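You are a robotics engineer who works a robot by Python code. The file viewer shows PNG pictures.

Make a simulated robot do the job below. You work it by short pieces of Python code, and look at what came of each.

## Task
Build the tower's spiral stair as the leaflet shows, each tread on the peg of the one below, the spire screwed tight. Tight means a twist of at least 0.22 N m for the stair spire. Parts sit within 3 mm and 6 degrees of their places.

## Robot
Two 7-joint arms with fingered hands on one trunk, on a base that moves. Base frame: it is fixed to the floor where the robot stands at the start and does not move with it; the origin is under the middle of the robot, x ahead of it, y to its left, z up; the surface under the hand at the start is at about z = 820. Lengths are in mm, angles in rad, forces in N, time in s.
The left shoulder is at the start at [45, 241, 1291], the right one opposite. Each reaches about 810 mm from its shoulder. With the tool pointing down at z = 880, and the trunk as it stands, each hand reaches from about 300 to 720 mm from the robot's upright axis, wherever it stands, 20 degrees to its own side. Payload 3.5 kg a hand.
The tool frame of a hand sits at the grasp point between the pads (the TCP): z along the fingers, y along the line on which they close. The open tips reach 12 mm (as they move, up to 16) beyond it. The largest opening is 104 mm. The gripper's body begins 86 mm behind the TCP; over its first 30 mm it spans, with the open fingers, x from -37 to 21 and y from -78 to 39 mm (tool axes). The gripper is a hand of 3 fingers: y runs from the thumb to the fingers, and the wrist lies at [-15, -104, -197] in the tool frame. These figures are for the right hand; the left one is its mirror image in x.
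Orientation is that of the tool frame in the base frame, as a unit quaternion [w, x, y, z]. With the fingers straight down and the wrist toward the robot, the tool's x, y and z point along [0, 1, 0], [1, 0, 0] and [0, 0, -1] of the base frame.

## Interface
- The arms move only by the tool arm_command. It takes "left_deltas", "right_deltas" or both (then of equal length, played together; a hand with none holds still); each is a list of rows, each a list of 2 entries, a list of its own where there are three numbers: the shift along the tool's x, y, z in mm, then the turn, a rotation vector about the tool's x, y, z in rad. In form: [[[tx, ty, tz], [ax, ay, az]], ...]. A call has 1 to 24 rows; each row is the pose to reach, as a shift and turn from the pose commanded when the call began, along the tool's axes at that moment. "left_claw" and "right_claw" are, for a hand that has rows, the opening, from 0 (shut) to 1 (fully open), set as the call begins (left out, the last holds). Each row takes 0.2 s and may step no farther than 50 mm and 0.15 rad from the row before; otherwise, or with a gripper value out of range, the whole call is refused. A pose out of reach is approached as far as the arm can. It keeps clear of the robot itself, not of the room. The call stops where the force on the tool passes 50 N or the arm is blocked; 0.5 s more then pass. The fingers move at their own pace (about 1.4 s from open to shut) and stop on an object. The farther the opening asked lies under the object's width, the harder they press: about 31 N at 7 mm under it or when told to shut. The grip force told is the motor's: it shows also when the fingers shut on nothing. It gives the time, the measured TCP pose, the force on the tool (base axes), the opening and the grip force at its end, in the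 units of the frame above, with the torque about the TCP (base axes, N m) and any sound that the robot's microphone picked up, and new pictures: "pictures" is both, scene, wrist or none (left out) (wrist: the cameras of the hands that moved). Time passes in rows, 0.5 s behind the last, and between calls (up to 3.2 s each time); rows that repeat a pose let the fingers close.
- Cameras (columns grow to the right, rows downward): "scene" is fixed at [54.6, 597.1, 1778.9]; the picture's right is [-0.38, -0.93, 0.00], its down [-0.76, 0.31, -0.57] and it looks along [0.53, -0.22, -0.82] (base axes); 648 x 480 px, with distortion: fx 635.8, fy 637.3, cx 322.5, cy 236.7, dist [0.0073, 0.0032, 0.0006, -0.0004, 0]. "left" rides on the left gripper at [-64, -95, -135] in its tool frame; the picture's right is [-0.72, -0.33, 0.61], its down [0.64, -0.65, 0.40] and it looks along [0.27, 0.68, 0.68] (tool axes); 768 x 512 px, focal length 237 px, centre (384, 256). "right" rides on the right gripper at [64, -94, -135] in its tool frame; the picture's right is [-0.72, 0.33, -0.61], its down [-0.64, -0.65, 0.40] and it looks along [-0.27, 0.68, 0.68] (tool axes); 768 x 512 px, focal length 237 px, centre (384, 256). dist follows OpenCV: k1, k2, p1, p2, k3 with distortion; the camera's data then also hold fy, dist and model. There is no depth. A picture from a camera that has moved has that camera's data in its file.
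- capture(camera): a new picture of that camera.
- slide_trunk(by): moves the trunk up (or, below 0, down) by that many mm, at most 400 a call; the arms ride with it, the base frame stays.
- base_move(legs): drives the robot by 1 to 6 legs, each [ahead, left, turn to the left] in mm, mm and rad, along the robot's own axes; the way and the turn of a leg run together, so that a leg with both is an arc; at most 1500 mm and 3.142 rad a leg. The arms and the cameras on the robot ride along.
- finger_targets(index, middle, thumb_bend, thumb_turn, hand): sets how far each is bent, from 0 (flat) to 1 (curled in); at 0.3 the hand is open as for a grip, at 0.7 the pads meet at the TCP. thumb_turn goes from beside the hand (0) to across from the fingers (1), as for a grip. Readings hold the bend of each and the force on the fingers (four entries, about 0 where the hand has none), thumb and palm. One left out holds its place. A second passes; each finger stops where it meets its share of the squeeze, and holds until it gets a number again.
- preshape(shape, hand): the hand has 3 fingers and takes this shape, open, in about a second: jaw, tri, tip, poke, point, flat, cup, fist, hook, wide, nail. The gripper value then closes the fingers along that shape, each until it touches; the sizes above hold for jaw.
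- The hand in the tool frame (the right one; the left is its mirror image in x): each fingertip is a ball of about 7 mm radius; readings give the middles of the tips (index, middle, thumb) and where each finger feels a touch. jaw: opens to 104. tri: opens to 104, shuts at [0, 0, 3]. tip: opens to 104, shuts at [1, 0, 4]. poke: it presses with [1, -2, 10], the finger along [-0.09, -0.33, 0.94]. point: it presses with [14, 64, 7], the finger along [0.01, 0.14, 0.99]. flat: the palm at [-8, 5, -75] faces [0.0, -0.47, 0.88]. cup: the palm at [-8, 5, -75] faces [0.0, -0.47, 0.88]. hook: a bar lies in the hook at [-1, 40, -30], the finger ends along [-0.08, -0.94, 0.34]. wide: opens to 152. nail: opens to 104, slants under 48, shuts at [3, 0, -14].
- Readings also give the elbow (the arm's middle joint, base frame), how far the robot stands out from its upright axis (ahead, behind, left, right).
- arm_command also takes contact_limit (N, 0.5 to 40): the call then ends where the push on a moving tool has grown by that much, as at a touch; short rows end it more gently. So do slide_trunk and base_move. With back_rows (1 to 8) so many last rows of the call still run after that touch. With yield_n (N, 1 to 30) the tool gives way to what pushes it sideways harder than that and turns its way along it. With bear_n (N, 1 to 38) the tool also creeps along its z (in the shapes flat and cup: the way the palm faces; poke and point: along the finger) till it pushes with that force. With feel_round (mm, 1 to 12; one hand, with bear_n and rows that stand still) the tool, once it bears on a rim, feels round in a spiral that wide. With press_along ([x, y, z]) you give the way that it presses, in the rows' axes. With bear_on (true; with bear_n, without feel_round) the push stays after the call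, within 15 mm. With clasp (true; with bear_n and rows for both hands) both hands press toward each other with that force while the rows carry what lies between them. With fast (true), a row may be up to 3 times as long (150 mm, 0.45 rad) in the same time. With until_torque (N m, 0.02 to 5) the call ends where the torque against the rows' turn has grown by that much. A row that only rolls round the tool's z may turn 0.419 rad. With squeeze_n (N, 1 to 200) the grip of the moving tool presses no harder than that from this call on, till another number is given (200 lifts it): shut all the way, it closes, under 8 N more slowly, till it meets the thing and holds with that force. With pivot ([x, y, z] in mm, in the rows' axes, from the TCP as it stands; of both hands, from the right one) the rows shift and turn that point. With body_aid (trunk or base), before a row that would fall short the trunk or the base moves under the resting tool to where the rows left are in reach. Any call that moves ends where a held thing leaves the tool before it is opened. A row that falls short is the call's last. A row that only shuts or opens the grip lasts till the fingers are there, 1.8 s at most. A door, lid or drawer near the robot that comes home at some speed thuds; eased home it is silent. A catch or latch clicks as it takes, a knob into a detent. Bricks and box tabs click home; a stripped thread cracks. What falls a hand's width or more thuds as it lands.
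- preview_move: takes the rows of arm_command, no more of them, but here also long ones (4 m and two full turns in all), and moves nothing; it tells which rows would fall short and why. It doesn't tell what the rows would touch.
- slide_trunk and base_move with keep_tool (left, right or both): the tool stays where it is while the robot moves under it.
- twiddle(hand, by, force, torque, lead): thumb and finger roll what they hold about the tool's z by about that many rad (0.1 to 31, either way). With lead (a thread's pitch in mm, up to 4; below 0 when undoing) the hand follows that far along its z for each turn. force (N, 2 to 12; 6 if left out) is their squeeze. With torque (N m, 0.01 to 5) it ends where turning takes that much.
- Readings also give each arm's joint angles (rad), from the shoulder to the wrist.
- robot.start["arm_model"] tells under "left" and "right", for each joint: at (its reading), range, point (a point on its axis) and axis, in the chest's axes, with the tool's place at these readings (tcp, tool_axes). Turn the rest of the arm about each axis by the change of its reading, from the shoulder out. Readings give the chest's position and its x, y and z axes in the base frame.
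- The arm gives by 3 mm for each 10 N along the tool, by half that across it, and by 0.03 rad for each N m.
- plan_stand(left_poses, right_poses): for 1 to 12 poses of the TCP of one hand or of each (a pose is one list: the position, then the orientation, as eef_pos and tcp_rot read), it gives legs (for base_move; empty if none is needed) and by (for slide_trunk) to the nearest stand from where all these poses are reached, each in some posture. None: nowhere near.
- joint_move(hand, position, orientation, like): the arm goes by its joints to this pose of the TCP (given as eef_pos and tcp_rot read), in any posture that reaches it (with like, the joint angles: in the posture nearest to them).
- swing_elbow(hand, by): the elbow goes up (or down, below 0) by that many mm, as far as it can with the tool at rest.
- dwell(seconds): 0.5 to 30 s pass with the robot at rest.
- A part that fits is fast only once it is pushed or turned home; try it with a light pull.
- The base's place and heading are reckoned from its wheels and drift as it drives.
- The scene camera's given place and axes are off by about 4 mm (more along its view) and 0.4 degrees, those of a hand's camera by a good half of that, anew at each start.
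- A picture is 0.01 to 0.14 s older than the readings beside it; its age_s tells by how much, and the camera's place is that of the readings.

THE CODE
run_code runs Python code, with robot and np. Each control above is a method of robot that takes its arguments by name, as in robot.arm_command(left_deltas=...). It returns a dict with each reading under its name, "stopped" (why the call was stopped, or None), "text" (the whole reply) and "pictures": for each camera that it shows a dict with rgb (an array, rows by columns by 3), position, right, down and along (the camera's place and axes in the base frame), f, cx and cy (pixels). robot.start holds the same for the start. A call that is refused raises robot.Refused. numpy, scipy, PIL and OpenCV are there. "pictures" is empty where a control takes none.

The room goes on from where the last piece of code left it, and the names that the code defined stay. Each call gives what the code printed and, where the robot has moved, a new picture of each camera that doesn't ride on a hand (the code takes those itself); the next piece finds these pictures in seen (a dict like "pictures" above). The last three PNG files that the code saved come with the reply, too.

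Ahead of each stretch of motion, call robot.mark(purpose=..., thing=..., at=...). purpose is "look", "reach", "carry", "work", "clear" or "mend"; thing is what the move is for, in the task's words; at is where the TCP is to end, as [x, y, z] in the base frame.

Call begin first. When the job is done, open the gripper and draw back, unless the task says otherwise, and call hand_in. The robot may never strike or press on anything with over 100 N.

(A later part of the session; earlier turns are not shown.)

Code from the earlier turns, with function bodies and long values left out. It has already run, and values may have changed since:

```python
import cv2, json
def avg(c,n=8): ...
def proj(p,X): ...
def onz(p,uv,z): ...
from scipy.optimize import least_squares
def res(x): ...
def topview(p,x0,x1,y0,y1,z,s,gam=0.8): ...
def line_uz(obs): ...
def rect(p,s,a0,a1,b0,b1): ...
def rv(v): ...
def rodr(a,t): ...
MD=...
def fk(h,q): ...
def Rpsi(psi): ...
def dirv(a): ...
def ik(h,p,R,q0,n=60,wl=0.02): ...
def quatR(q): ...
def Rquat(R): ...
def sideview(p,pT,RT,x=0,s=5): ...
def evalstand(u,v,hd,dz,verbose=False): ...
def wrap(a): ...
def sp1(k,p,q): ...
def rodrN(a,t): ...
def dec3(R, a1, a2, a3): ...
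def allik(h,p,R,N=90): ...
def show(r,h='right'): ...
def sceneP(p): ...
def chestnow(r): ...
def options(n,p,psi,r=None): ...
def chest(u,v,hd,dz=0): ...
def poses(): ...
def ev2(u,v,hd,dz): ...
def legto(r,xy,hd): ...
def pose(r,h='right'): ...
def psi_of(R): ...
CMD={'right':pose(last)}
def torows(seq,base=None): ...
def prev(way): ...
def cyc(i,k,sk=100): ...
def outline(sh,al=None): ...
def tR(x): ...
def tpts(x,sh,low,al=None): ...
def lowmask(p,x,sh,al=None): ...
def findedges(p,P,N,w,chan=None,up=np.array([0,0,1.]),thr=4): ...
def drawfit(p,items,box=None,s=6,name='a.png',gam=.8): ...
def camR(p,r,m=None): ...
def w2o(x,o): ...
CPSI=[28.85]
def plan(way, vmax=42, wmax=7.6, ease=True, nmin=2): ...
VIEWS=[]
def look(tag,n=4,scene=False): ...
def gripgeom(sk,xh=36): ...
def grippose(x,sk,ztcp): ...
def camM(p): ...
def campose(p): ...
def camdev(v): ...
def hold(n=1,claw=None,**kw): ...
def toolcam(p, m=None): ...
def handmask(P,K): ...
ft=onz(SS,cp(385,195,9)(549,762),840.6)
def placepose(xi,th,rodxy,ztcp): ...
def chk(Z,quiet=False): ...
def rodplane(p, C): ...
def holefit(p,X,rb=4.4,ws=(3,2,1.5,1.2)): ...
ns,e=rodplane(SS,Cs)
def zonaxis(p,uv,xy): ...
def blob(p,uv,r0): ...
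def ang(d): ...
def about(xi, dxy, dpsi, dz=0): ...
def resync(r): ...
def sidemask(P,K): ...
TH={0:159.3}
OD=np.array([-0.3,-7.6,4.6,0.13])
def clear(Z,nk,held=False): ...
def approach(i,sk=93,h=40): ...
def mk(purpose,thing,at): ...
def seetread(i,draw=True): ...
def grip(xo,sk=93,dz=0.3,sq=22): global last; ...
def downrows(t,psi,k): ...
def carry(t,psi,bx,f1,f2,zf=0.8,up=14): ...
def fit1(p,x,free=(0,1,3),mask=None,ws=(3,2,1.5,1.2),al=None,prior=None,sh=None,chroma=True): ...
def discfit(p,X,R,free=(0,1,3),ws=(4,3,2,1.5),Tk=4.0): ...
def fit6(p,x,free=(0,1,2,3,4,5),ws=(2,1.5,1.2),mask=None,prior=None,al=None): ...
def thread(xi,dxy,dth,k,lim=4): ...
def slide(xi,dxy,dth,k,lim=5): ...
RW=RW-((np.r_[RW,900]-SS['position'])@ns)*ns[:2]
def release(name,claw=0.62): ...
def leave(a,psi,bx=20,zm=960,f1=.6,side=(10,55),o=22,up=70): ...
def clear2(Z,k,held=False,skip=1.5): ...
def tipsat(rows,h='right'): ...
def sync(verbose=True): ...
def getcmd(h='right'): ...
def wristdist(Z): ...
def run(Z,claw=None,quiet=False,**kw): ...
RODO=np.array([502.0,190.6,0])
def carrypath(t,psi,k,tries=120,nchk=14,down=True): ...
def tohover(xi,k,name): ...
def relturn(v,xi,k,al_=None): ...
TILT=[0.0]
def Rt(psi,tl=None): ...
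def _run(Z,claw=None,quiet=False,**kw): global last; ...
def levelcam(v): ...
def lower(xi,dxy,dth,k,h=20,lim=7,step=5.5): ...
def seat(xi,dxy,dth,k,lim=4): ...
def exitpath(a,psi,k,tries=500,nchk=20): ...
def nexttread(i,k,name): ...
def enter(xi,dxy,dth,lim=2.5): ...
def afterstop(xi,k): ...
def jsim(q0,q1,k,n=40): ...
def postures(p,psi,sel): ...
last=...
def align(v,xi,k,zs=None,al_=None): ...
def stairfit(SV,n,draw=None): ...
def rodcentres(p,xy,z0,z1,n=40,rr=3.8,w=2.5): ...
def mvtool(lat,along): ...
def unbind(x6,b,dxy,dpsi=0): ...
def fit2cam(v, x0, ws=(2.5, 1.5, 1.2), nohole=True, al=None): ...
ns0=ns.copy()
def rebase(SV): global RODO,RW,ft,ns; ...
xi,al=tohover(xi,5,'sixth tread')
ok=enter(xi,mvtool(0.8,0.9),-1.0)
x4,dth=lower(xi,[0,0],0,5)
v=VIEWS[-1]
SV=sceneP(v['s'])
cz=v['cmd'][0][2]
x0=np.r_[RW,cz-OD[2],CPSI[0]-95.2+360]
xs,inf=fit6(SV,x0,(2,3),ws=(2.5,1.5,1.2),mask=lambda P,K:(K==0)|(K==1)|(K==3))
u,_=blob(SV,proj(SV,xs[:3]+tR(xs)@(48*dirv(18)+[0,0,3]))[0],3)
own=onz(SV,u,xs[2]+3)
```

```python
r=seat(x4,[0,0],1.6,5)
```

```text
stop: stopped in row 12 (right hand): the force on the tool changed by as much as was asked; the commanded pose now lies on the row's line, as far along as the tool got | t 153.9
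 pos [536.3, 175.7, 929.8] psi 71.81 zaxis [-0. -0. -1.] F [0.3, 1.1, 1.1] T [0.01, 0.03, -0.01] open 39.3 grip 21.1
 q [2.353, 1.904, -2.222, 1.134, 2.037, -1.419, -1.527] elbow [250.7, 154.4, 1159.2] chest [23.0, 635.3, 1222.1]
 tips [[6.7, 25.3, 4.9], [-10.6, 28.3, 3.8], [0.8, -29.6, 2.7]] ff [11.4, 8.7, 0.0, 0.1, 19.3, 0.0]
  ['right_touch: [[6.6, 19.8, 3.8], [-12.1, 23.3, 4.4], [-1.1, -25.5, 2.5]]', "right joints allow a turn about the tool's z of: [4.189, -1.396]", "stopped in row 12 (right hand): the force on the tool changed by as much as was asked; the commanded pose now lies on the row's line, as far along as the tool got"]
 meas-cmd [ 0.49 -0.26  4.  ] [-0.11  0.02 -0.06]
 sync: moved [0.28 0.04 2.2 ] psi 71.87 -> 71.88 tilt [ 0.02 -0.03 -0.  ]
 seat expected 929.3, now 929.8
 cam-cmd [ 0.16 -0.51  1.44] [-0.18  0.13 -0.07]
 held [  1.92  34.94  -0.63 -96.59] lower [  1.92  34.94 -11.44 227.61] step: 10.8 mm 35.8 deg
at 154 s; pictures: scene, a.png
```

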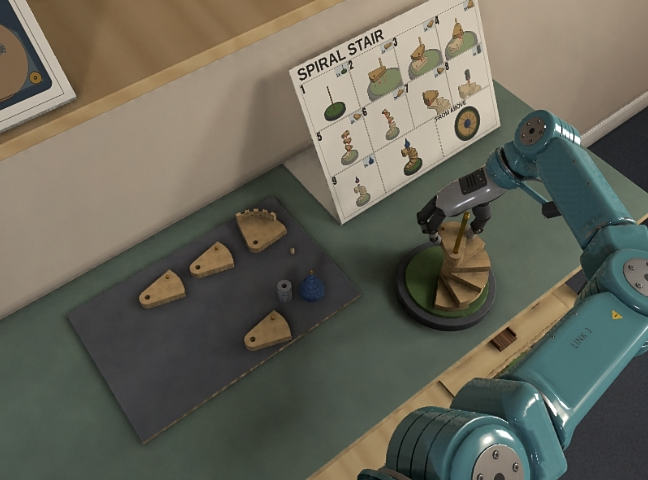

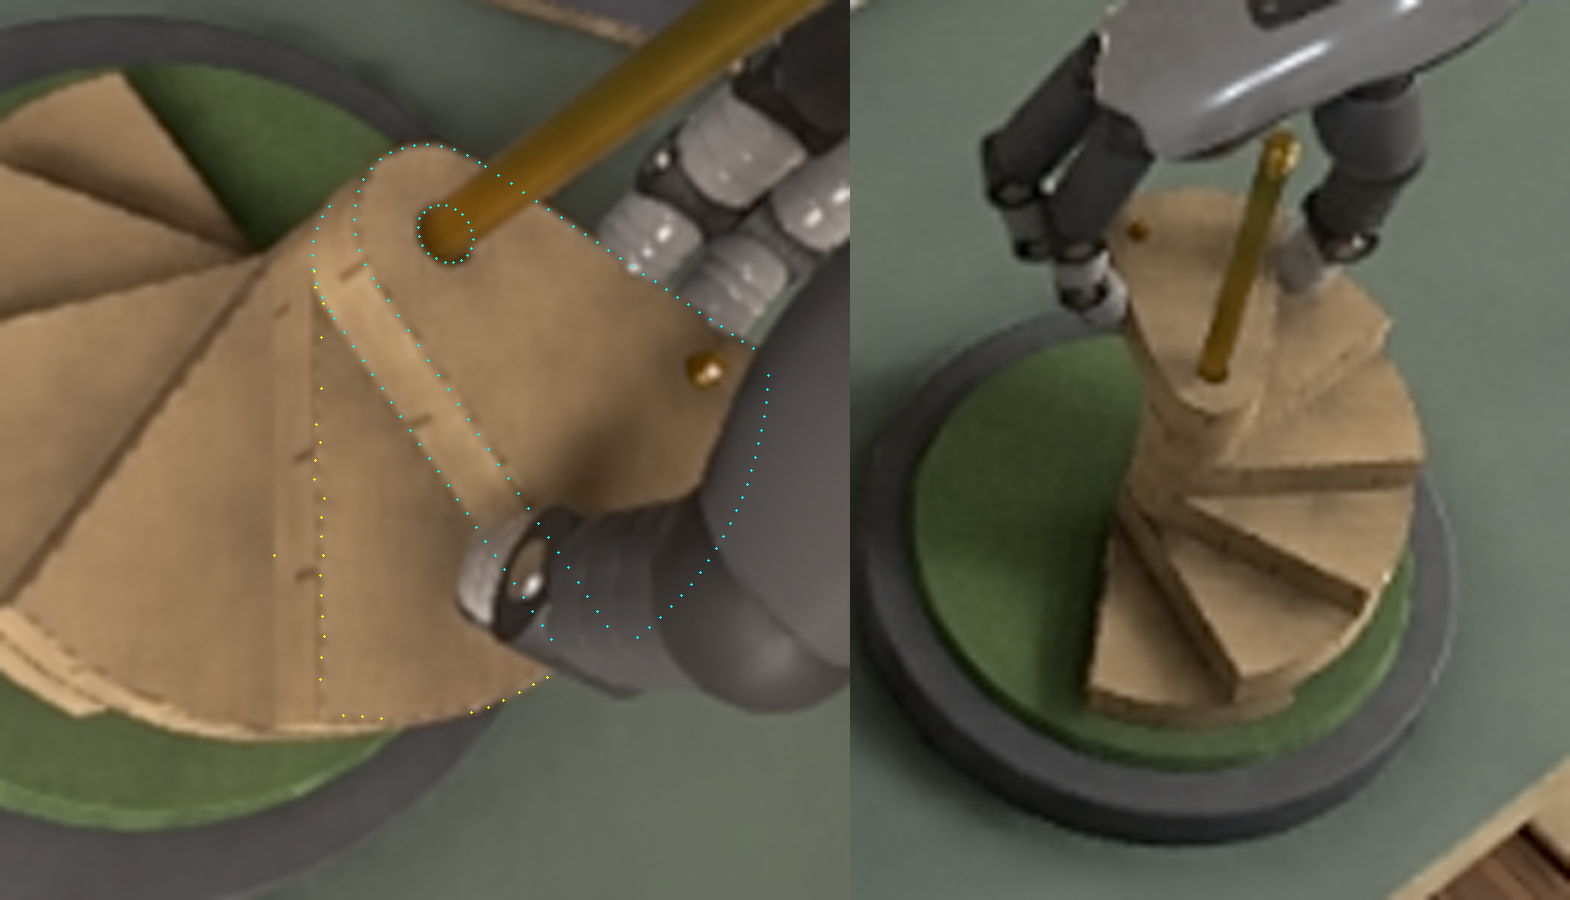

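```python
def heldcheck(k,th,al=None,draw='a.png'):
    v=VIEWS[-1]; SV=sceneP(v['s'])
    x0=np.r_[RW,854.6+14*k,th]
    xs,inf=fit6(SV,x0,(2,3),ws=(2.5,1.5,1.2),mask=lambda P,K:(K!=4),al=al); print('held by scene',xs[:4],'nominal z %.1f'%x0[2],'med %.2f n %d'%(inf['med'],inf['n']))
    u,_=blob(SV,proj(SV,np.r_[x0[:3]]+tR(np.r_[x0,0,0])@(48*dirv(18)+[0,0,3]))[0],3); own=onz(SV,u,x0[2]+3); print(' peg angle %.2f r %.2f'%((ang(own-x0[:3])-18)%360,np.hypot(*(own-x0[:3])[:2])))
    drawfit(SV,[(inf['uv'],(0,255,255)),(inf['e'],(255,0,0)),(u[None],(0,255,0))],s=12,name=draw)
heldcheck(5,336.7)
a,psi=approach(7); Z=exitpath(a,psi,6); print(Z)
```

```text
held by scene [501.72 193.44 924.65 337.14] nominal z 924.6 med 0.39 n 57
 peg angle 339.68 r 50.96
346 clear paths; taking cost 787 15 rows {'rod': 18, 'stair': 13, 'spire': 49, 'sleeve': 72, 'landing': 82, 'shelf': 120, 'leaf': 119} wrist 418
[[537.56 175.38 949.42  71.88  -0.  ]
 [555.75 197.39 972.65  69.23  -0.  ]
 [572.66 232.46 973.2   65.66  -0.  ]
 [585.81 269.22 971.46  62.42  -0.  ]
 [596.89 306.62 968.91  59.24  -0.  ]
 [606.79 344.31 965.79  55.9   -0.  ]
 [616.21 382.08 962.2   52.15  -0.  ]
 [625.46 419.84 958.08  47.52  -0.  ]
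 [633.9  457.65 952.93  41.74  -0.  ]
 [641.76 495.38 946.38  35.38  -0.  ]
 [649.21 532.82 937.99  28.97  -0.  ]
 [656.4  569.63 927.    23.06  -0.  ]
 [663.41 605.06 912.12  18.52  -0.  ]
 [668.21 628.16 892.48  16.81  -0.  ]
 [669.74 635.44 881.    16.47  -0.  ]]
at 154 s; pictures: scene, a.png
```

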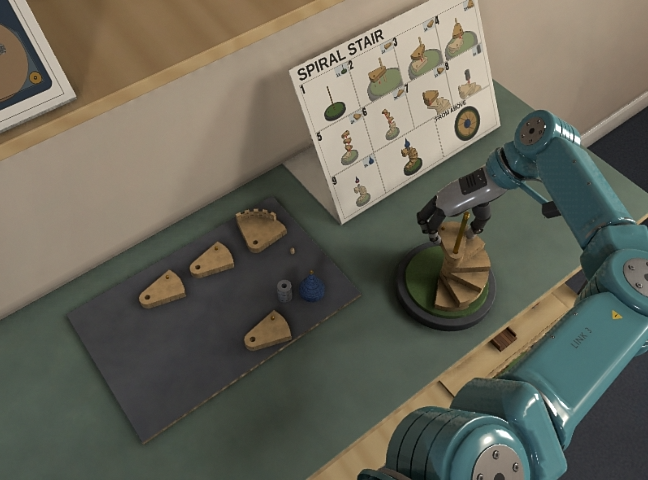

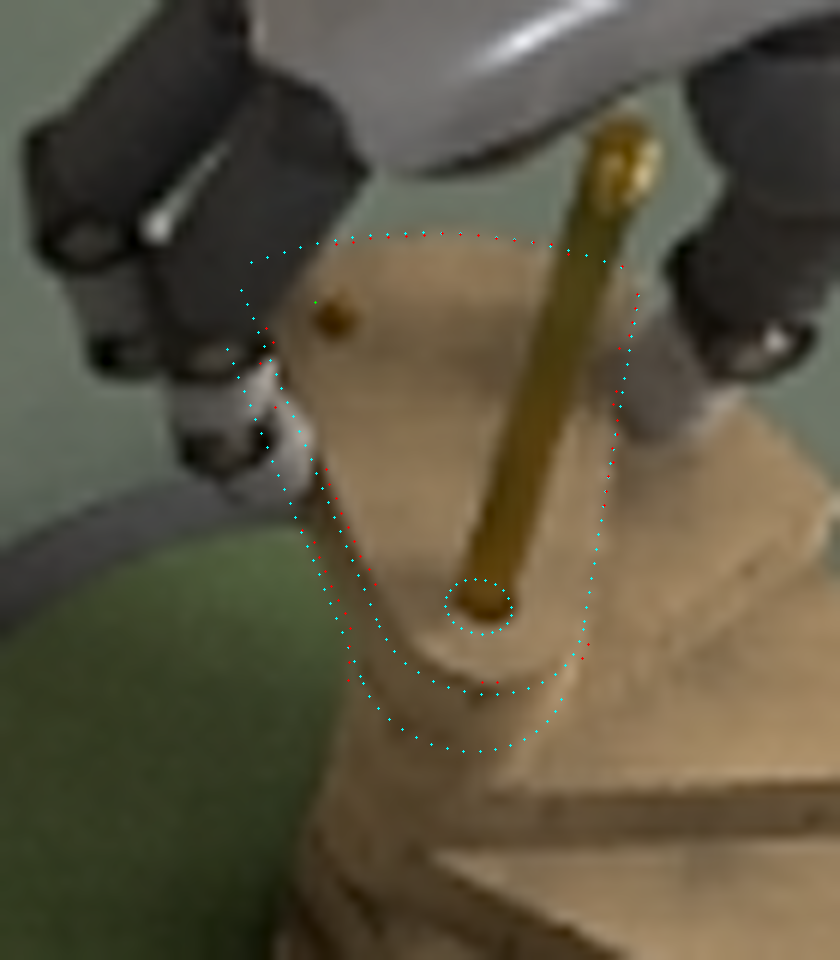

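```python
TH[5]=336.5
xs_=np.array([0.3,35.3,-0.2,-94.5])
for k in (6,7,8):
    th=336.5+36*(k-5)-360
    t,psi=placepose(xs_,th,RODO,1053.5); print(k,t,psi)
    options(' hover',t,psi); options(' seat',np.r_[t[:2],859+14*k],psi)
print(MD['right']['lim'])
print(last['text'][:3000])
```

```text
6 [ 535.68  199.58 1053.5 ] 107.0
 hover A 16 0.27 [-0.62  2.29 -0.97  0.98 -2.58 -1.72 -2.7 ] [ 452.  173. 1344.]
 hover B 43 0.38 [-0.23  2.08 -0.67  0.98 -0.02  1.63  0.76] [ 391.  128. 1336.]
 hover C 17 0.28 [ 0.24  1.81 -0.48  0.98  2.54 -1.73 -2.06] [ 351.   93. 1281.]
 seat A 11 0.24 [-0.92  2.16 -0.71  0.94 -2.57 -1.54 -2.76] [ 463.  156. 1279.]
 seat B 42 0.55 [-0.6   1.93 -0.43  0.94 -0.    1.46  0.66] [ 411.  117. 1274.]
 seat C 22 0.42 [ 0.07  1.61 -0.39  0.94  2.44 -1.59 -2.15] [ 361.   90. 1220.]
7 [ 523.32  217.56 1053.5 ] 143.0
 hover A 6 0.05 [-0.9   2.52 -1.08  1.03 -2.57 -1.84  2.93] [ 508.  233. 1329.]
 hover B 32 0.28 [-0.53  2.28 -0.65  1.03 -0.02  1.73  0.17] [ 446.  174. 1353.]
 hover C 13 0.2 [-0.29  2.02 -0.3   1.03  2.65 -1.81 -2.66] [ 400.  127. 1323.]
 seat A 3 0.05 [-1.09  2.43 -0.87  1.01 -2.55 -1.66  2.95] [ 515.  217. 1279.]
 seat B 35 0.43 [-0.72  2.09 -0.35  1.01 -0.19  1.57  0.24] [ 446.  146. 1294.]
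 seat C 19 0.32 [-0.62  1.87 -0.01  1.01  2.54 -1.67 -2.67] [ 409.  115. 1266.]
8 [ 502.75  224.84 1053.5 ] 179.0
 hover B 19 0.32 [-0.3   2.24 -0.43  1.32 -0.61  1.69 -0.02] [ 413.  161. 1371.]
 hover C 8 0.08 [-0.45  2.41 -0.61  1.32  2.79 -1.58  2.93] [ 444.  202. 1389.]
 seat B 26 0.45 [-0.48  2.09 -0.28  1.31 -0.71  1.56  0.04] [ 426.  142. 1322.]
 seat C 12 0.13 [-0.42  1.72  0.17  1.31  1.97 -1.88 -2.87] [ 382.  100. 1249.]
[[-1.15  2.97]
 [-0.4   2.57]
 [-2.57  2.57]
 [ 0.03  2.51]
 [-2.86  2.86]
 [-2.01  2.01]
 [-3.    3.  ]]
clock: 153.9
left_eef_pos: [44.9, 1120.7, 997.4]
left_tcp_rot: [-0.007, 0.51, 0.86, -0.017]
left_wrist_force: [-0.2, -0.7, -0.7]
left_ft_torque: [-0.01, -0.01, 0.0]
left_opening: 103.8
left_gripper_force: 0.1
left_shape: jaw
left_bend: [0.3, 0.3, 0.3, 0.97]
left_finger forces: [0.1, 0.0, 0.0, 0.1, 0.0, 0.0]
left_fingertips: [[-6.2, 58.6, 3.2], [11.3, 58.8, 3.7], [-0.6, -59.5, 1.4]]
left_joint angles: [-0.422, 0.757, 0.935, 2.512, 1.129, -1.625, 0.215]
left_elbow: [-259.8, 1010.6, 1036.0]
right_eef_pos: [536.3, 175.7, 929.8]
right_tcp_rot: [0.0, 0.158, 0.987, -0.001]
right_wrist_force: [0.3, 1.1, 1.1]
right_ft_torque: [0.01, 0.03, -0.01]
right_opening: 39.3
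right_gripper_force: 21.1
right_shape: jaw
right_bend: [0.57, 0.54, 0.55, 1.0]
right_finger forces: [11.4, 8.7, 0.0, 0.1, 19.3, 0.0]
right_fingertips: [[6.7, 25.3, 4.9], [-10.6, 28.3, 3.8], [0.8, -29.6, 2.7]]
right_touch: [[6.6, 19.8, 3.8], [-12.1, 23.3, 4.4], [-1.1, -25.5, 2.5]]
right_joint angles: [2.353, 1.904, -2.222, 1.134, 2.037, -1.419, -1.527]
right_elbow: [250.7, 154.4, 1159.2]
right joints allow a turn about the tool's z of: [4.189, -1.396]
trunk travel left (down, up): [-315.0, 439.0]
robot x, y, heading: [-12.5, 615.6, 0.506]
stands out: [372.0, 240.0, 537.0, 791.0]
chest position: [23.0, 635.3, 1222.1]
chest axes: [[0.8714, 0.4769, -0.1153], [-0.4801, 0.8772, -0.0002], [0.1011, 0.0555, 0.9933]]
stopped in row 12 (right hand): the force on the tool changed by as much as was asked; the commanded pose now lies on the row's line, as far along as the tool got
at 154 s; pictures: none, as the robot has not moved
```

```python
def cyc(i,k,bx=40,f1=.5,f2=.9):
    a,ps0=approach(i); g=a-[0,0,40]; th=336.5+36*(k-5)-360
    t,psi=placepose(xs_,th,RODO,1053.5); d=t-g; n=np.array([-d[1],d[0],0]); n/=np.linalg.norm(n)
    P=lambda a,b,z: np.r_[(g+a*d+b*n)[:2],z]
    return [np.r_[g,ps0],np.r_[P(.12,bx*.4,g[2]+95),ps0+(psi-ps0)*f1*.2],np.r_[P(.5,bx,g[2]+d[2]*.8),ps0+(psi-ps0)*f1],np.r_[P(.84,bx*.45,t[2]+20),ps0+(psi-ps0)*f2],np.r_[t,psi],np.r_[t[:2],859+14*k,psi]]
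def prev(rows):
    t=robot.preview_move(right_deltas=torows([(np.array(x[:3]),Rpsi(x[3])) for x in rows]))['text']; return t
import time
for i,k in ((7,6),(6,7),(0,7),(0,8),(6,8)):
    for bx in (0,60):
        t0=time.time()
        try: s=prev(list(Z[[1,4,7,10],:4])+cyc(i,k,bx))
        except Exception as e: s=str(e)
        print(i,k,bx,s[:600].replace('\n',' | '),round(time.time()-t0,1))
```

```text
7 6 0 every row is in reach | right fingertips at the last pose, as now bent (base frame): [[522.0, 222.0, 939.0], [538.0, 230.0, 939.0], [544.0, 171.0, 940.0]] 0.5
7 6 60 every row is in reach | right fingertips at the last pose, as now bent (base frame): [[522.0, 222.0, 939.0], [538.0, 230.0, 939.0], [544.0, 171.0, 940.0]] 0.4
6 7 0 right hand would fall short: row 9 (row 9: joint 3, 6 at its end (1 is at the shoulder); short by 35.0 mm and 0.122 rad; another posture of the arm reaches the last pose; with body_aid the robot looks for a place from which the rows are in reach) | right fingertips at the last pose, as now bent (base frame): [[499.0, 227.0, 953.0], [508.0, 243.0, 953.0], [547.0, 199.0, 954.0]] 1.7
6 7 60 right hand would fall short: row 9 (row 9: joint 3, 6 at its end (1 is at the shoulder); short by 35.0 mm and 0.105 rad; another posture of the arm reaches the last pose; with body_aid the robot looks for a place from which the rows are in reach) | right fingertips at the last pose, as now bent (base frame): [[499.0, 227.0, 953.0], [508.0, 243.0, 953.0], [547.0, 199.0, 954.0]] 1.7
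0 7 0 right hand would fall short: row 8 (row 8: joint 6 at its end (1 is at the shoulder); short by 6.0 mm and 0.035 rad; another posture of the arm reaches the last pose; with body_aid the robot looks for a place from which the rows are in reach) | right fingertips at the last pose, as now bent (base frame): [[499.0, 227.0, 953.0], [508.0, 243.0, 953.0], [547.0, 199.0, 954.0]] 1.8
0 7 60 right hand would fall short: row 9 (row 9: joint 3, 6 at its end (1 is at the shoulder); short by 33.0 mm and 0.122 rad; another posture of the arm reaches the last pose; with body_aid the robot looks for a place from which the rows are in reach) | right fingertips at the last pose, as now bent (base frame): [[499.0, 227.0, 953.0], [508.0, 243.0, 953.0], [547.0, 199.0, 954.0]] 1.6
0 8 0 right hand would fall short: row 8, 9, 10 (row 8: joint 3, 6 at its end (1 is at the shoulder); short by 28.0 mm and 0.279 rad; another posture of the arm reaches the last pose; with body_aid the robot looks for a place from which the rows are in reach) | right fingertips at the last pose, as now bent (base frame): [[478.0, 218.0, 967.0], [475.0, 236.0, 967.0], [533.0, 223.0, 968.0]] 1.9
0 8 60 right hand would fall short: row 8, 9, 10 (row 8: joint 3, 6 at its end (1 is at the shoulder); short by 18.0 mm and 0.157 rad; another posture of the arm reaches the last pose; with body_aid the robot looks for a place from which the rows are in reach) | right fingertips at the last pose, as now bent (base frame): [[478.0, 218.0, 967.0], [475.0, 236.0, 967.0], [533.0, 223.0, 968.0]] 2.2
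6 8 0 right hand would fall short: row 8, 9, 10 (row 8: joint 3, 6 at its end (1 is at the shoulder); short by 15.0 mm and 0.122 rad; another posture of the arm reaches the last pose; with body_aid the robot looks for a place from which the rows are in reach) | right fingertips at the last pose, as now bent (base frame): [[478.0, 218.0, 967.0], [475.0, 236.0, 967.0], [533.0, 223.0, 968.0]] 2.0
6 8 60 right hand would fall short: row 8, 9, 10 (row 8: joint 3, 6 at its end (1 is at the shoulder); short by 24.0 mm and 0.192 rad; another posture of the arm reaches the last pose; with body_aid the robot looks for a place from which the rows are in reach) | right fingertips at the last pose, as now bent (base frame): [[478.0, 218.0, 967.0], [475.0, 236.0, 967.0], [533.0, 223.0, 968.0]] 2.0
at 154 s; pictures: scene
```

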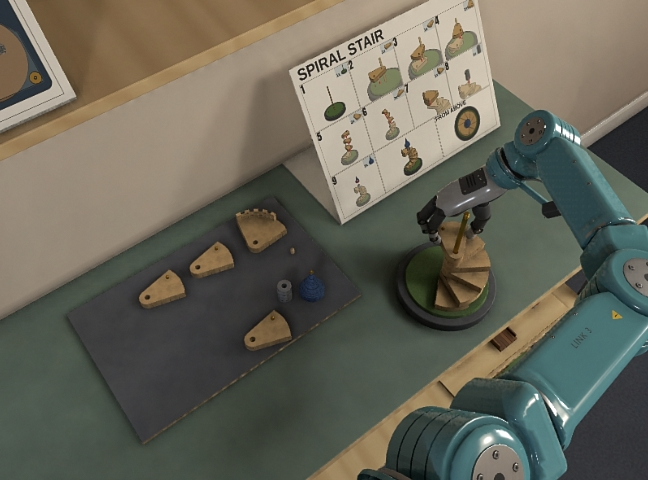

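```python
release('sixth tread')
a,psi=approach(7); mk('reach','seventh tread',a-[0,0,40]); r=run(Z,claw=0.66)
xo=seetread(7)
SV=sceneP(avg('scene',2)); rebase(SV); print(stairfit(SV,6,'b.png'))
```

```text
meas-cmd [ 0.02 -0.2   0.2 ] [-0.11  0.02 -0.07]
 released: open 63.4 F [-0.7, -0.6, -0.6] [0.0, 0.1, 0.0, 0.1, 0.0, 0.1]
stop: None | t 158.6
 pos [669.5, 635.8, 880.3] psi 16.51 zaxis [-0.  0. -1.] F [0.5, 0.0, 0.6] T [0.0, -0.02, 0.01] open 68.4 grip 0.1
 q [1.689, 0.778, -2.061, 1.463, 0.916, -0.777, 1.323] elbow [451.1, 375.5, 1205.0] chest [21.9, 634.7, 1220.7]
 tips [[5.7, 40.3, 3.9], [-11.1, 40.6, 4.6], [0.3, -43.1, 2.9]] ff [0.0, 0.0, 0.1, 0.0, 0.0, 0.0]
  ["right joints allow a turn about the tool's z of: [1.571, -0.349]"]
 meas-cmd [-0.24  0.36 -0.7 ] [0.14 0.18 0.04]
 cam-cmd [0.24 1.16 0.12] [0.09 0.33 0.15]
 tread [661.31 670.74 842.32 -76.47] diff [-0.18  0.2   1.62  0.06] med 0.10 n 100
 base now [499.57 194.38] shift [-2.15  0.93] e 0.11 n 34
[156.12 197.09 234.9  270.78 297.61 335.14]
at 159 s; pictures: scene, a.png, b.png
```

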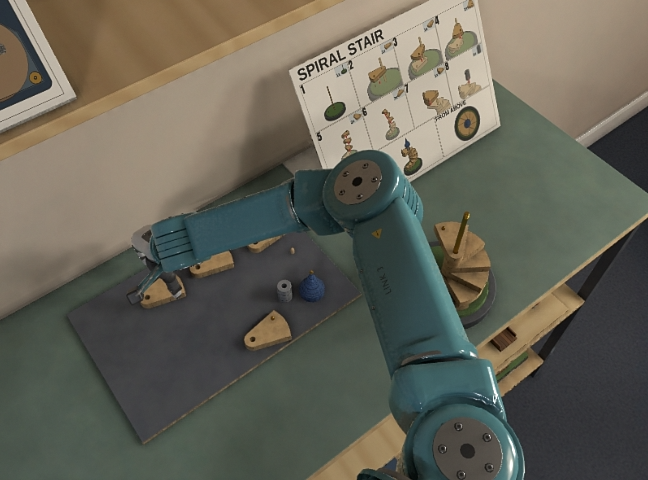

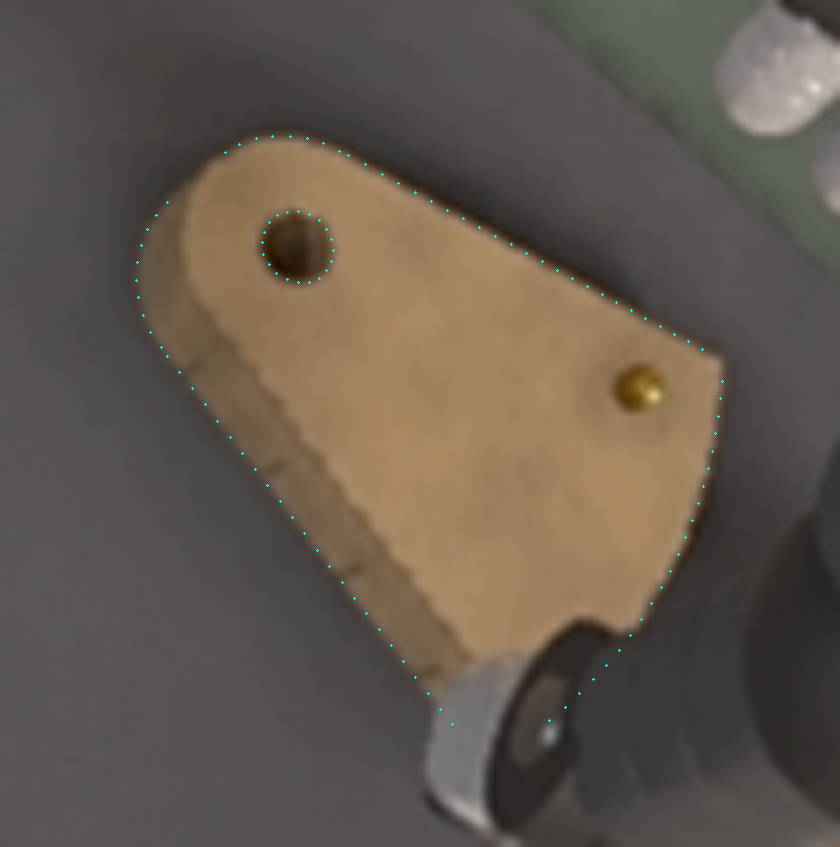

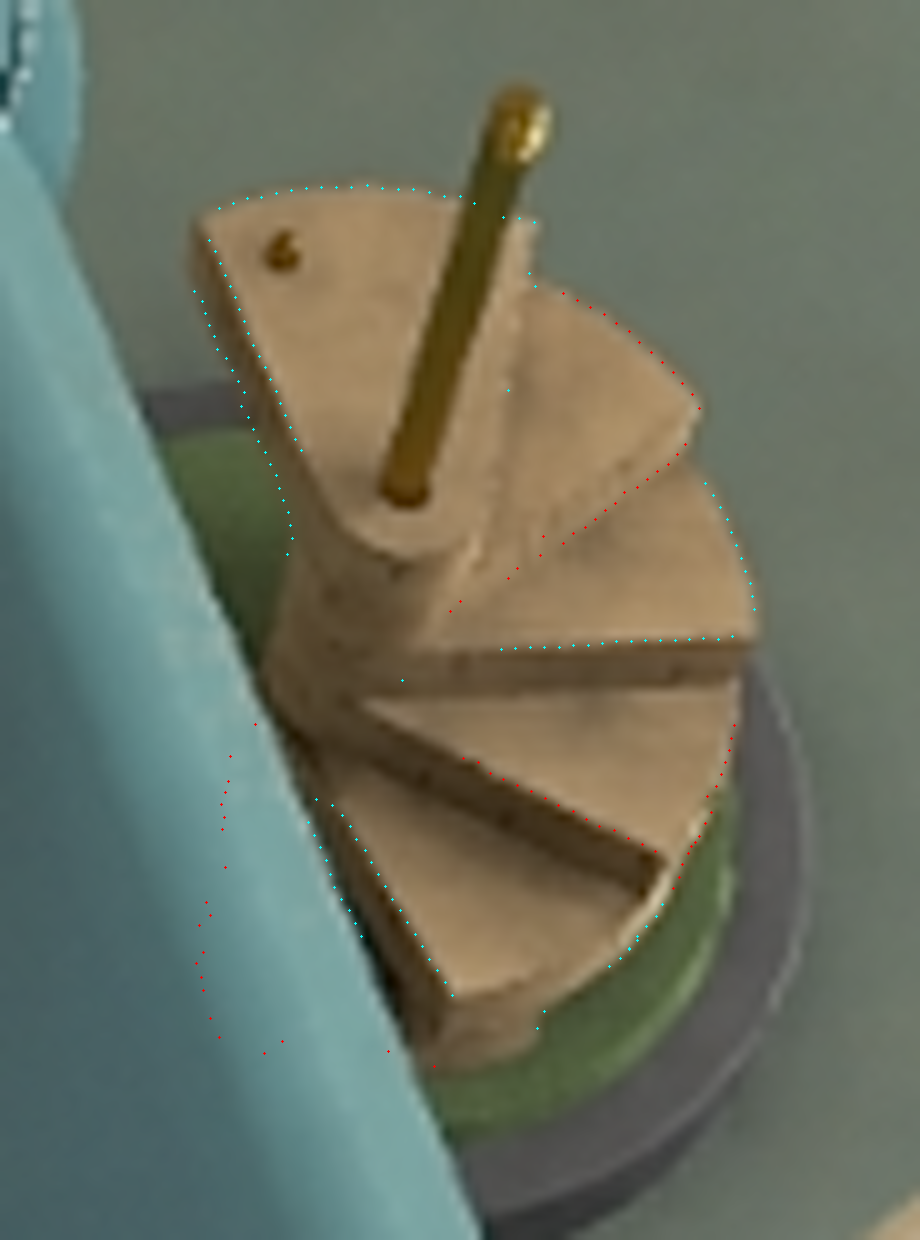

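```python
def setbase(new):
    global RW,RODO,ns,ft
    new=np.array(new,float); d=new-RW; RW=new; RODO=RODO+np.r_[d,0]; ft=np.r_[RW,840.6]
    ax=np.array([0,0,1.])-ns0*ns0[2]; n_=np.cross(np.r_[RW,900]-SV['position'],ax); ns=n_/np.linalg.norm(n_)*np.sign(n_@ns0)
def imshift(A,B,box):
    x0,y0,x1,y1=box; g=lambda p: cv2.GaussianBlur(p['rgb'].astype(np.float32).mean(2),(0,0),.8)
    a,b=g(A),g(B); yy,xx=np.mgrid[y0:y1,x0:x1].astype(np.float32)
    from scipy.ndimage import map_coordinates as mc
    def f(v): return (mc(b,[yy+v[1],xx+v[0]],order=1)*v[2]+v[3]-a[y0:y1,x0:x1]).ravel()
    s=least_squares(f,[0.01,0.01,1,0],loss='soft_l1',f_scale=3); return s.x
old=[v for v in VIEWS if v['tag']=='seat5'][-1]['s']
print('disc edge shift px',imshift(old,SV,(468,295,498,330)),' rod tip',imshift(old,SV,(461,211,472,221)))
setbase([501.72,193.44]); print(RODO, stairfit(SV,6))
```

```text
disc edge shift px [ 0.01  0.01  1.01 -0.45]  rod tip [-0.01  0.07  0.97 -3.12]
[501.84 189.54   0.  ] [157.32 195.92 232.53 267.46 303.59 336.04]
at 159 s; pictures: none, as the robot has not moved
```

```python
TH[5]=336.1
xi=grip(xo,dz=-0.6,sq=21)
if abs(xi[1]-35.5)<3 and abs(xi[3]+94)<4:
    xi,al=tohover(xi,6,'seventh tread')
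```

```text
meas-cmd [ 0.2  -1.35  1.18] [0.07 0.09 0.14]
 F [-0.5, 0.1, -0.9] [0.0, 0.1, 0.0, 0.0, 0.0, 0.1]
stop: None | t 161.9
 pos [669.8, 634.1, 842.8] psi 16.67 zaxis [-0.  0. -1.] F [-0.5, -0.3, 0.2] T [-0.01, -0.02, 0.02] open 40.7 grip 20.6
 q [1.606, 0.74, -2.077, 1.384, 0.848, -0.707, 1.381] elbow [454.5, 388.7, 1187.0] chest [22.1, 635.0, 1221.5]
 tips [[5.7, 24.8, 3.9], [-11.2, 28.3, 3.6], [-0.1, -30.0, 2.7]] ff [11.8, 7.8, 0.0, 0.0, 19.0, 0.1]
  ['right_mean force: [-0.22, 0.09, 0.13]', 'right_touch: [[5.3, 21.3, 3.7], [-11.3, 24.5, 4.0], [-0.9, -26.5, 2.9]]', "right joints allow a turn about the tool's z of: [1.396, -0.349]"]
 meas-cmd [ 0.2  -1.55  1.08] [0.07 0.09 0.14]
 in hand [  1.52  36.35  -1.31 -94.62   0.     0.  ] med 0.10 n 77
 6dof [  1.9   36.22  -2.02 -94.26   1.25   0.9 ]
[ 537.09  198.54 1054.81] 106.7180312161607
92 clear paths; taking 16 rows {'rod': 10, 'stair': 106, 'spire': 85, 'sleeve': 101, 'landing': 103, 'shelf': 77, 'leaf': 155} wrist 412
stop: None | t 165.6
 pos [537.3, 196.9, 1053.9] psi 106.80 zaxis [-0. -0. -1.] F [-0.7, 0.4, -0.8] T [-0.01, -0.01, -0.04] open 40.1 grip 21.0
 q [2.1, 1.609, -1.801, 0.944, 2.072, -1.958, -1.866] elbow [315.9, 175.7, 1218.4] chest [23.2, 636.0, 1218.6]
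 tips [[5.7, 24.8, 3.9], [-11.2, 28.3, 3.6], [-0.1, -30.0, 2.7]] ff [11.7, 7.7, 0.0, 0.0, 18.8, 0.0]
  ['right_touch: [[4.9, 21.0, 3.9], [-10.9, 23.8, 4.1], [-0.8, -25.7, 3.0]]', "right joints allow a turn about the tool's z of: [3.316, 0.0]"]
 meas-cmd [ 0.21 -1.64 -0.91] [-0.02  0.11  0.08]
 cam-cmd [ 2.16 -1.25  0.23] [-0.07  0.21  0.09]
 in hand [  0.73  35.93  -1.82 -94.02   0.    -0.1 ] med 0.11 | rod n=40 e=0.06 nz -0.0000
 LATERAL -1.53 | along by disc 0.64, by top tread -0.33 (biases removed) | turn by hand camera 0.26
 scene: hole r 4.48 e 0.05 off 0.51 | outline off 0.78 med 0.19 n 107 | rod shift [-0.23 -0.13 -0.04]
   weights lat -0.69 along 0.72 -> ALONG -0.39 (outline) -0.77 (hole); by height: lat -1.86 along -1.19
   top tread [500.88 191.91 924.6  338.4 ] med 0.20 held 12.91 TURN by scene 1.50
at 166 s; pictures: scene, a.png
```

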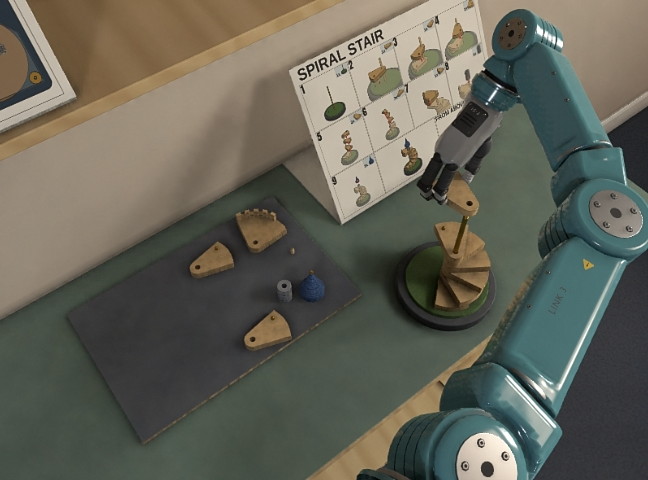

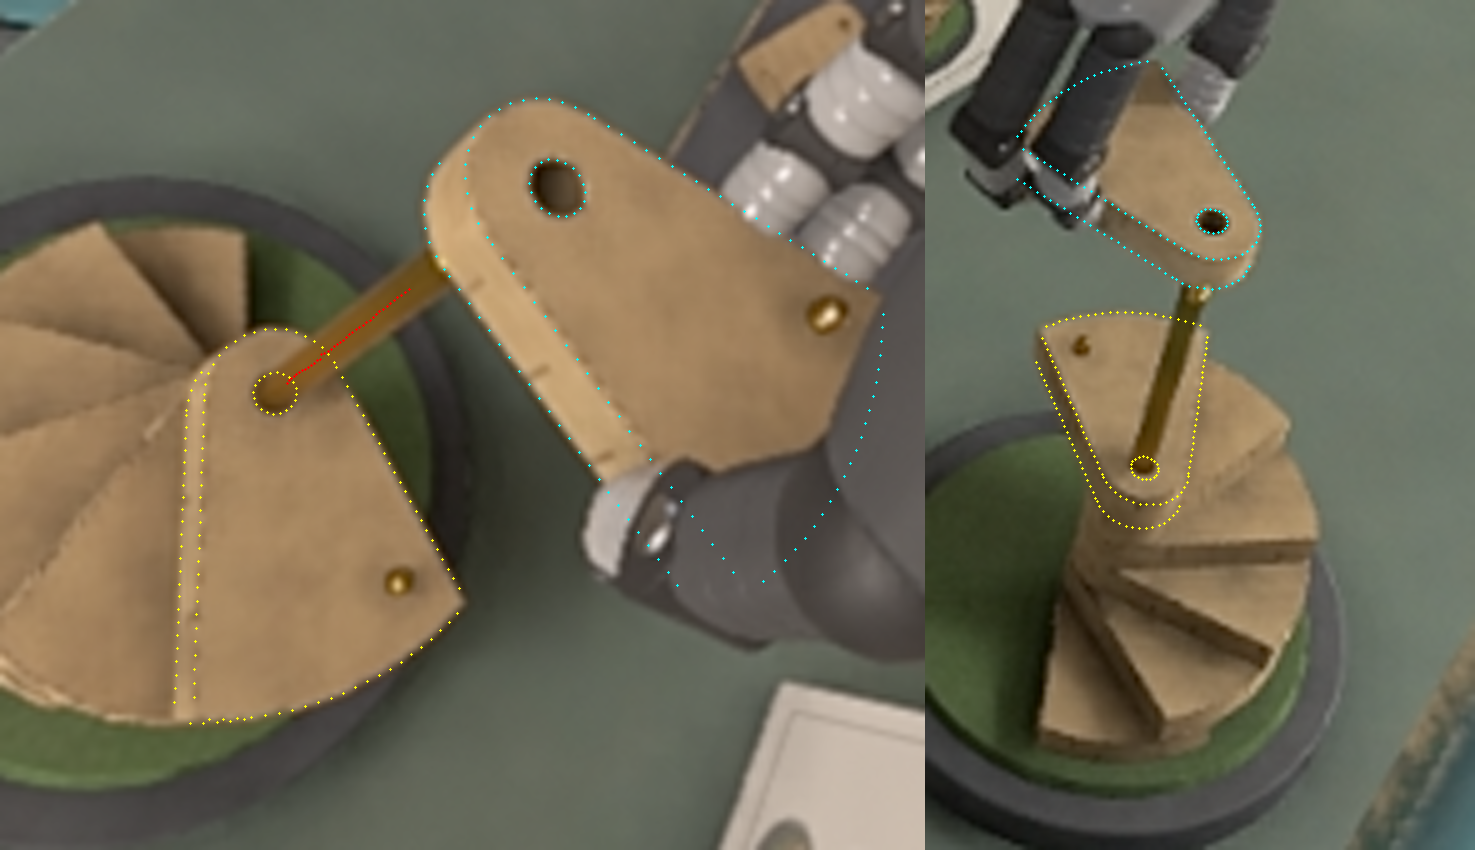

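```python
ok=enter(xi,mvtool(-1.5,-0.25),0.3); print(ok)
if ok: x4,dth=lower(xi,[0,0],0,6); print(x4,dth)
else: x_,al=afterstop(xi,6)
```

```text
stop: stopped in row 8 (right hand): the force on the tool changed by as much as was asked; the commanded pose now lies on the row's line, as far along as the tool got | t 167.8
 pos [534.6, 199.6, 1044.8] psi 107.14 zaxis [-0.   -0.01 -1.  ] F [0.7, -0.9, 1.3] T [-0.03, 0.06, -0.03] open 39.9 grip 21.1
 q [2.079, 1.628, -1.81, 0.981, 2.082, -1.93, -1.871] elbow [312.9, 175.4, 1210.2] chest [23.0, 636.0, 1218.6]
 tips [[5.7, 24.8, 3.9], [-11.2, 28.3, 3.6], [1.1, -29.9, 3.3]] ff [12.4, 7.1, 0.0, 0.0, 18.5, 0.0]
  ['right_touch: [[4.8, 21.5, 4.5], [-12.6, 22.9, 4.2], [-0.7, -25.6, 2.9]]', "right joints allow a turn about the tool's z of: [3.491, -0.175]", "stopped in row 8 (right hand): the force on the tool changed by as much as was asked; the commanded pose now lies on the row's line, as far along as the tool got"]
 meas-cmd [-0.95  0.59 11.98] [-0.26  0.19  0.12]
 sync: moved [ 0.03  0.16 12.18] psi 107.02 -> 107.01 tilt [-0.01  0.05 -0.  ]
 entry at 1045.8
False
 cam-cmd [ 0.67  0.09 -0.05] [-0.22  0.13  0.22]
 in hand [  1.99  35.67   0.   -95.62   0.19   3.37] med 0.12 | rod n=40 e=0.04 nz -0.0000
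 LATERAL 1.98 | along by disc 2.10, by top tread 1.35 (biases removed) | turn by hand camera 1.12
 scene: hole r 4.40 e 0.04 off -0.58 | outline off -0.60 med 0.18 n 107 | rod shift [-0.23 -0.13 -0.05]
   weights lat -0.67 along 0.74 -> ALONG 0.99 (outline) 1.01 (hole); by height: lat 1.58 along 0.19
   top tread [500.8  191.93 924.6  338.3 ] med 0.22 held 14.62 TURN by scene -0.33
6dof free [  1.99  35.66  -0.03 -95.53   0.49   3.54]
at 168 s; pictures: scene, a.png
```

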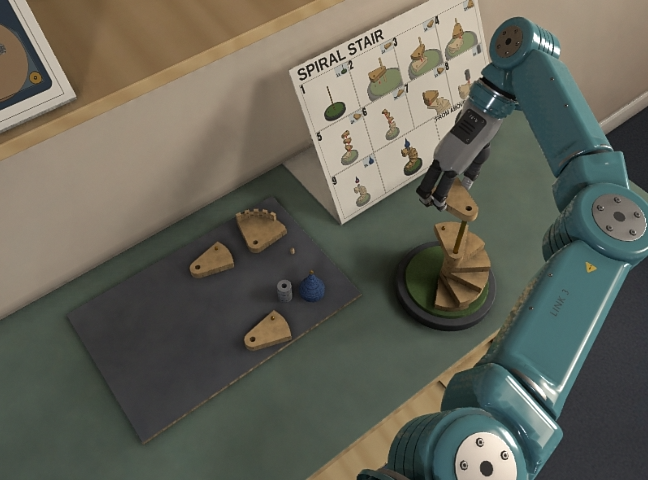

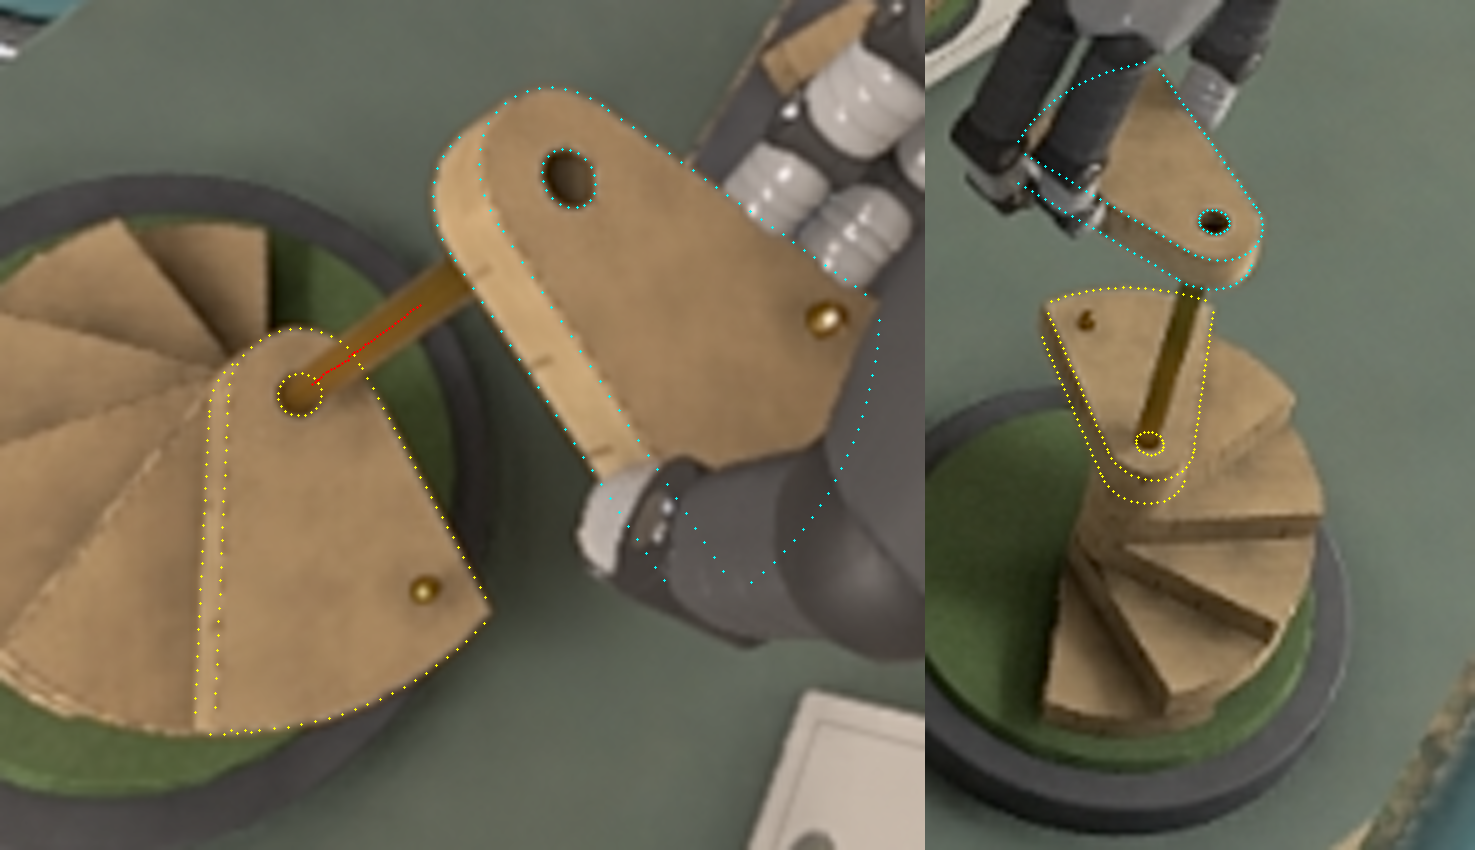

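```python
def shiftlean(x6,b,dxy,dz=0,dpsi=0,**kw):
    ht=np.array([x6[1]+.5,x6[0],-x6[2]+8]); p0=CMD['right'][0]; ps=CPSI[0]; b0=TILT[0]; H=p0+Rt(ps)@ht
    Z=[np.r_[H+np.r_[dxy[0]*f,dxy[1]*f,dz*min(1,2*f)]-Rt(ps+dpsi*f,b0+b*f)@ht,ps+dpsi*f,b0+b*f] for f in (.5,1)]
    return run(np.array(Z),**kw)
mk('mend','seventh tread',CMD['right'][0])
r=shiftlean(x_,-1.8,mvtool(2.3,1.1),dz=1.5)
x_,al=afterstop(x_,6)
```

```text
stop: None | t 168.7
 pos [538.1, 198.3, 1047.6] psi 107.02 zaxis [ 0.03  0.01 -1.  ] F [-0.1, -0.5, -0.2] T [0.0, 0.04, 0.02] open 39.9 grip 21.1
 q [2.084, 1.641, -1.796, 0.986, 2.08, -1.922, -1.885] elbow [308.4, 171.0, 1213.0] chest [23.1, 635.9, 1218.6]
 tips [[5.7, 24.8, 3.9], [-11.2, 28.3, 3.6], [1.1, -29.9, 3.3]] ff [12.0, 7.7, 0.1, 0.0, 19.1, 0.1]
  ['right_touch: [[5.2, 20.7, 3.8], [-12.1, 23.2, 4.2], [0.0, -25.6, 2.7]]', "right joints allow a turn about the tool's z of: [3.491, -0.175]"]
 meas-cmd [ 0.49  0.35 -0.03] [0.07 0.07 0.02]
 cam-cmd [ 0.73 -1.27  1.  ] [-0.08  0.13  0.09]
 in hand [  1.09  35.96  -0.47 -95.74  -0.2    0.13] med 0.08 | rod n=40 e=0.05 nz -0.0000
 LATERAL -0.39 | along by disc -0.12, by top tread -0.94 (biases removed) | turn by hand camera 1.55
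 scene: hole r 4.43 e 0.05 off -0.05 | outline off 0.21 med 0.16 n 109 | rod shift [-0.25 -0.14 -0.05]
   weights lat -0.66 along 0.75 -> ALONG -0.06 (outline) -0.40 (hole); by height: lat 0.71 along 0.46
   top tread [500.54 191.52 924.6  338.95] med 0.27 held 12.24 TURN by scene 2.71
6dof free [  1.24  35.91  -0.7  -95.55  -0.14   0.5 ]
at 169 s; pictures: scene, a.png
```

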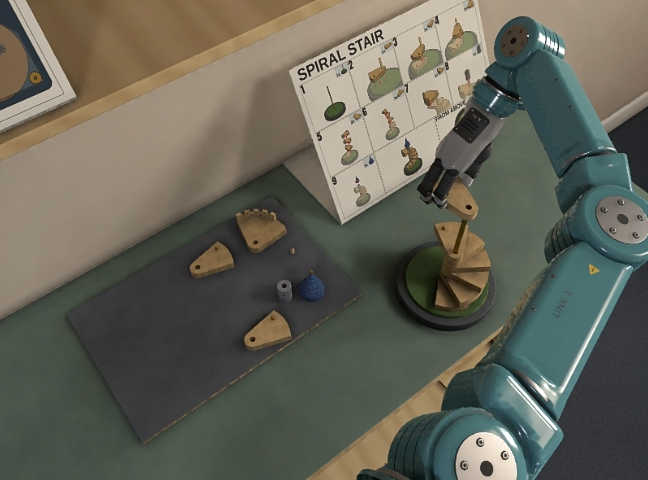

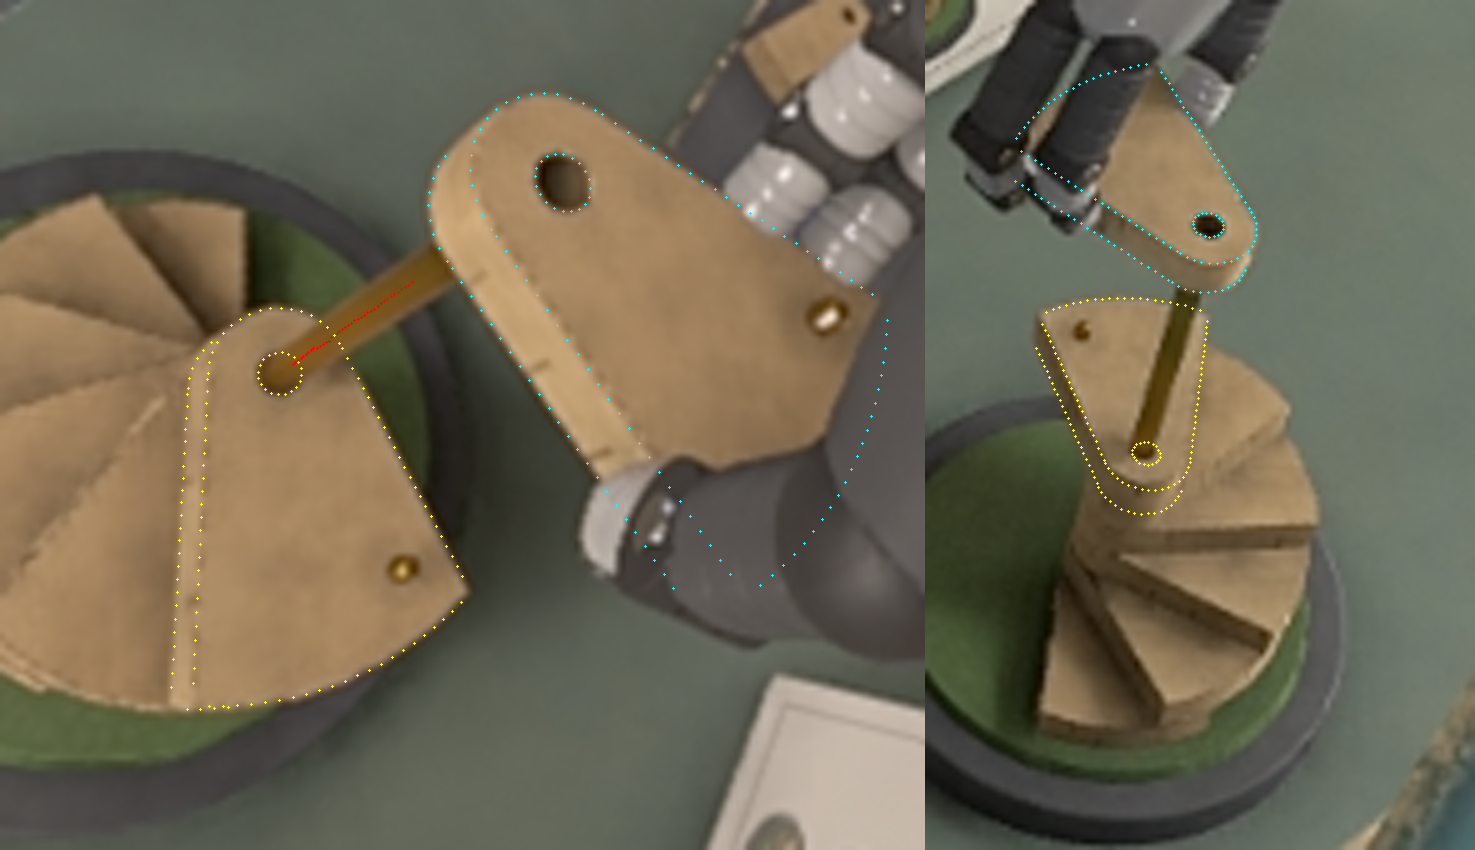

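```python
mk('carry','seventh tread',np.r_[CMD['right'][0][:2],943])
p=CMD['right'][0].copy()
r=run(np.array([np.r_[p[:2],p[2]-d,CPSI[0]] for d in (1,2.2,3.5,5,6.5,8.5,11.5,15,19)]),contact_limit=2.8)
if not r['stopped']:
    xi=x_; print('threaded')
else: x_,al=afterstop(x_,6)
```

```text
stop: None | t 170.9
 pos [537.6, 197.4, 1027.2] psi 107.14 zaxis [ 0.03  0.01 -1.  ] F [-0.8, -0.9, -0.6] T [-0.02, 0.03, 0.0] open 39.9 grip 21.2
 q [2.044, 1.648, -1.838, 0.99, 2.115, -1.866, -1.923] elbow [306.4, 171.9, 1208.6] chest [23.1, 635.9, 1218.6]
 tips [[5.7, 24.8, 3.9], [-11.2, 28.3, 3.6], [1.1, -29.9, 3.3]] ff [11.9, 7.7, 0.0, 0.0, 19.0, 0.0]
  ['right_touch: [[5.3, 20.6, 4.9], [-11.7, 22.9, 3.7], [-1.7, -25.9, 3.2]]', "right joints allow a turn about the tool's z of: [3.491, -0.349]"]
 meas-cmd [-0.01 -0.55 -1.43] [0.18 0.09 0.13]
threaded
at 171 s; pictures: scene
```

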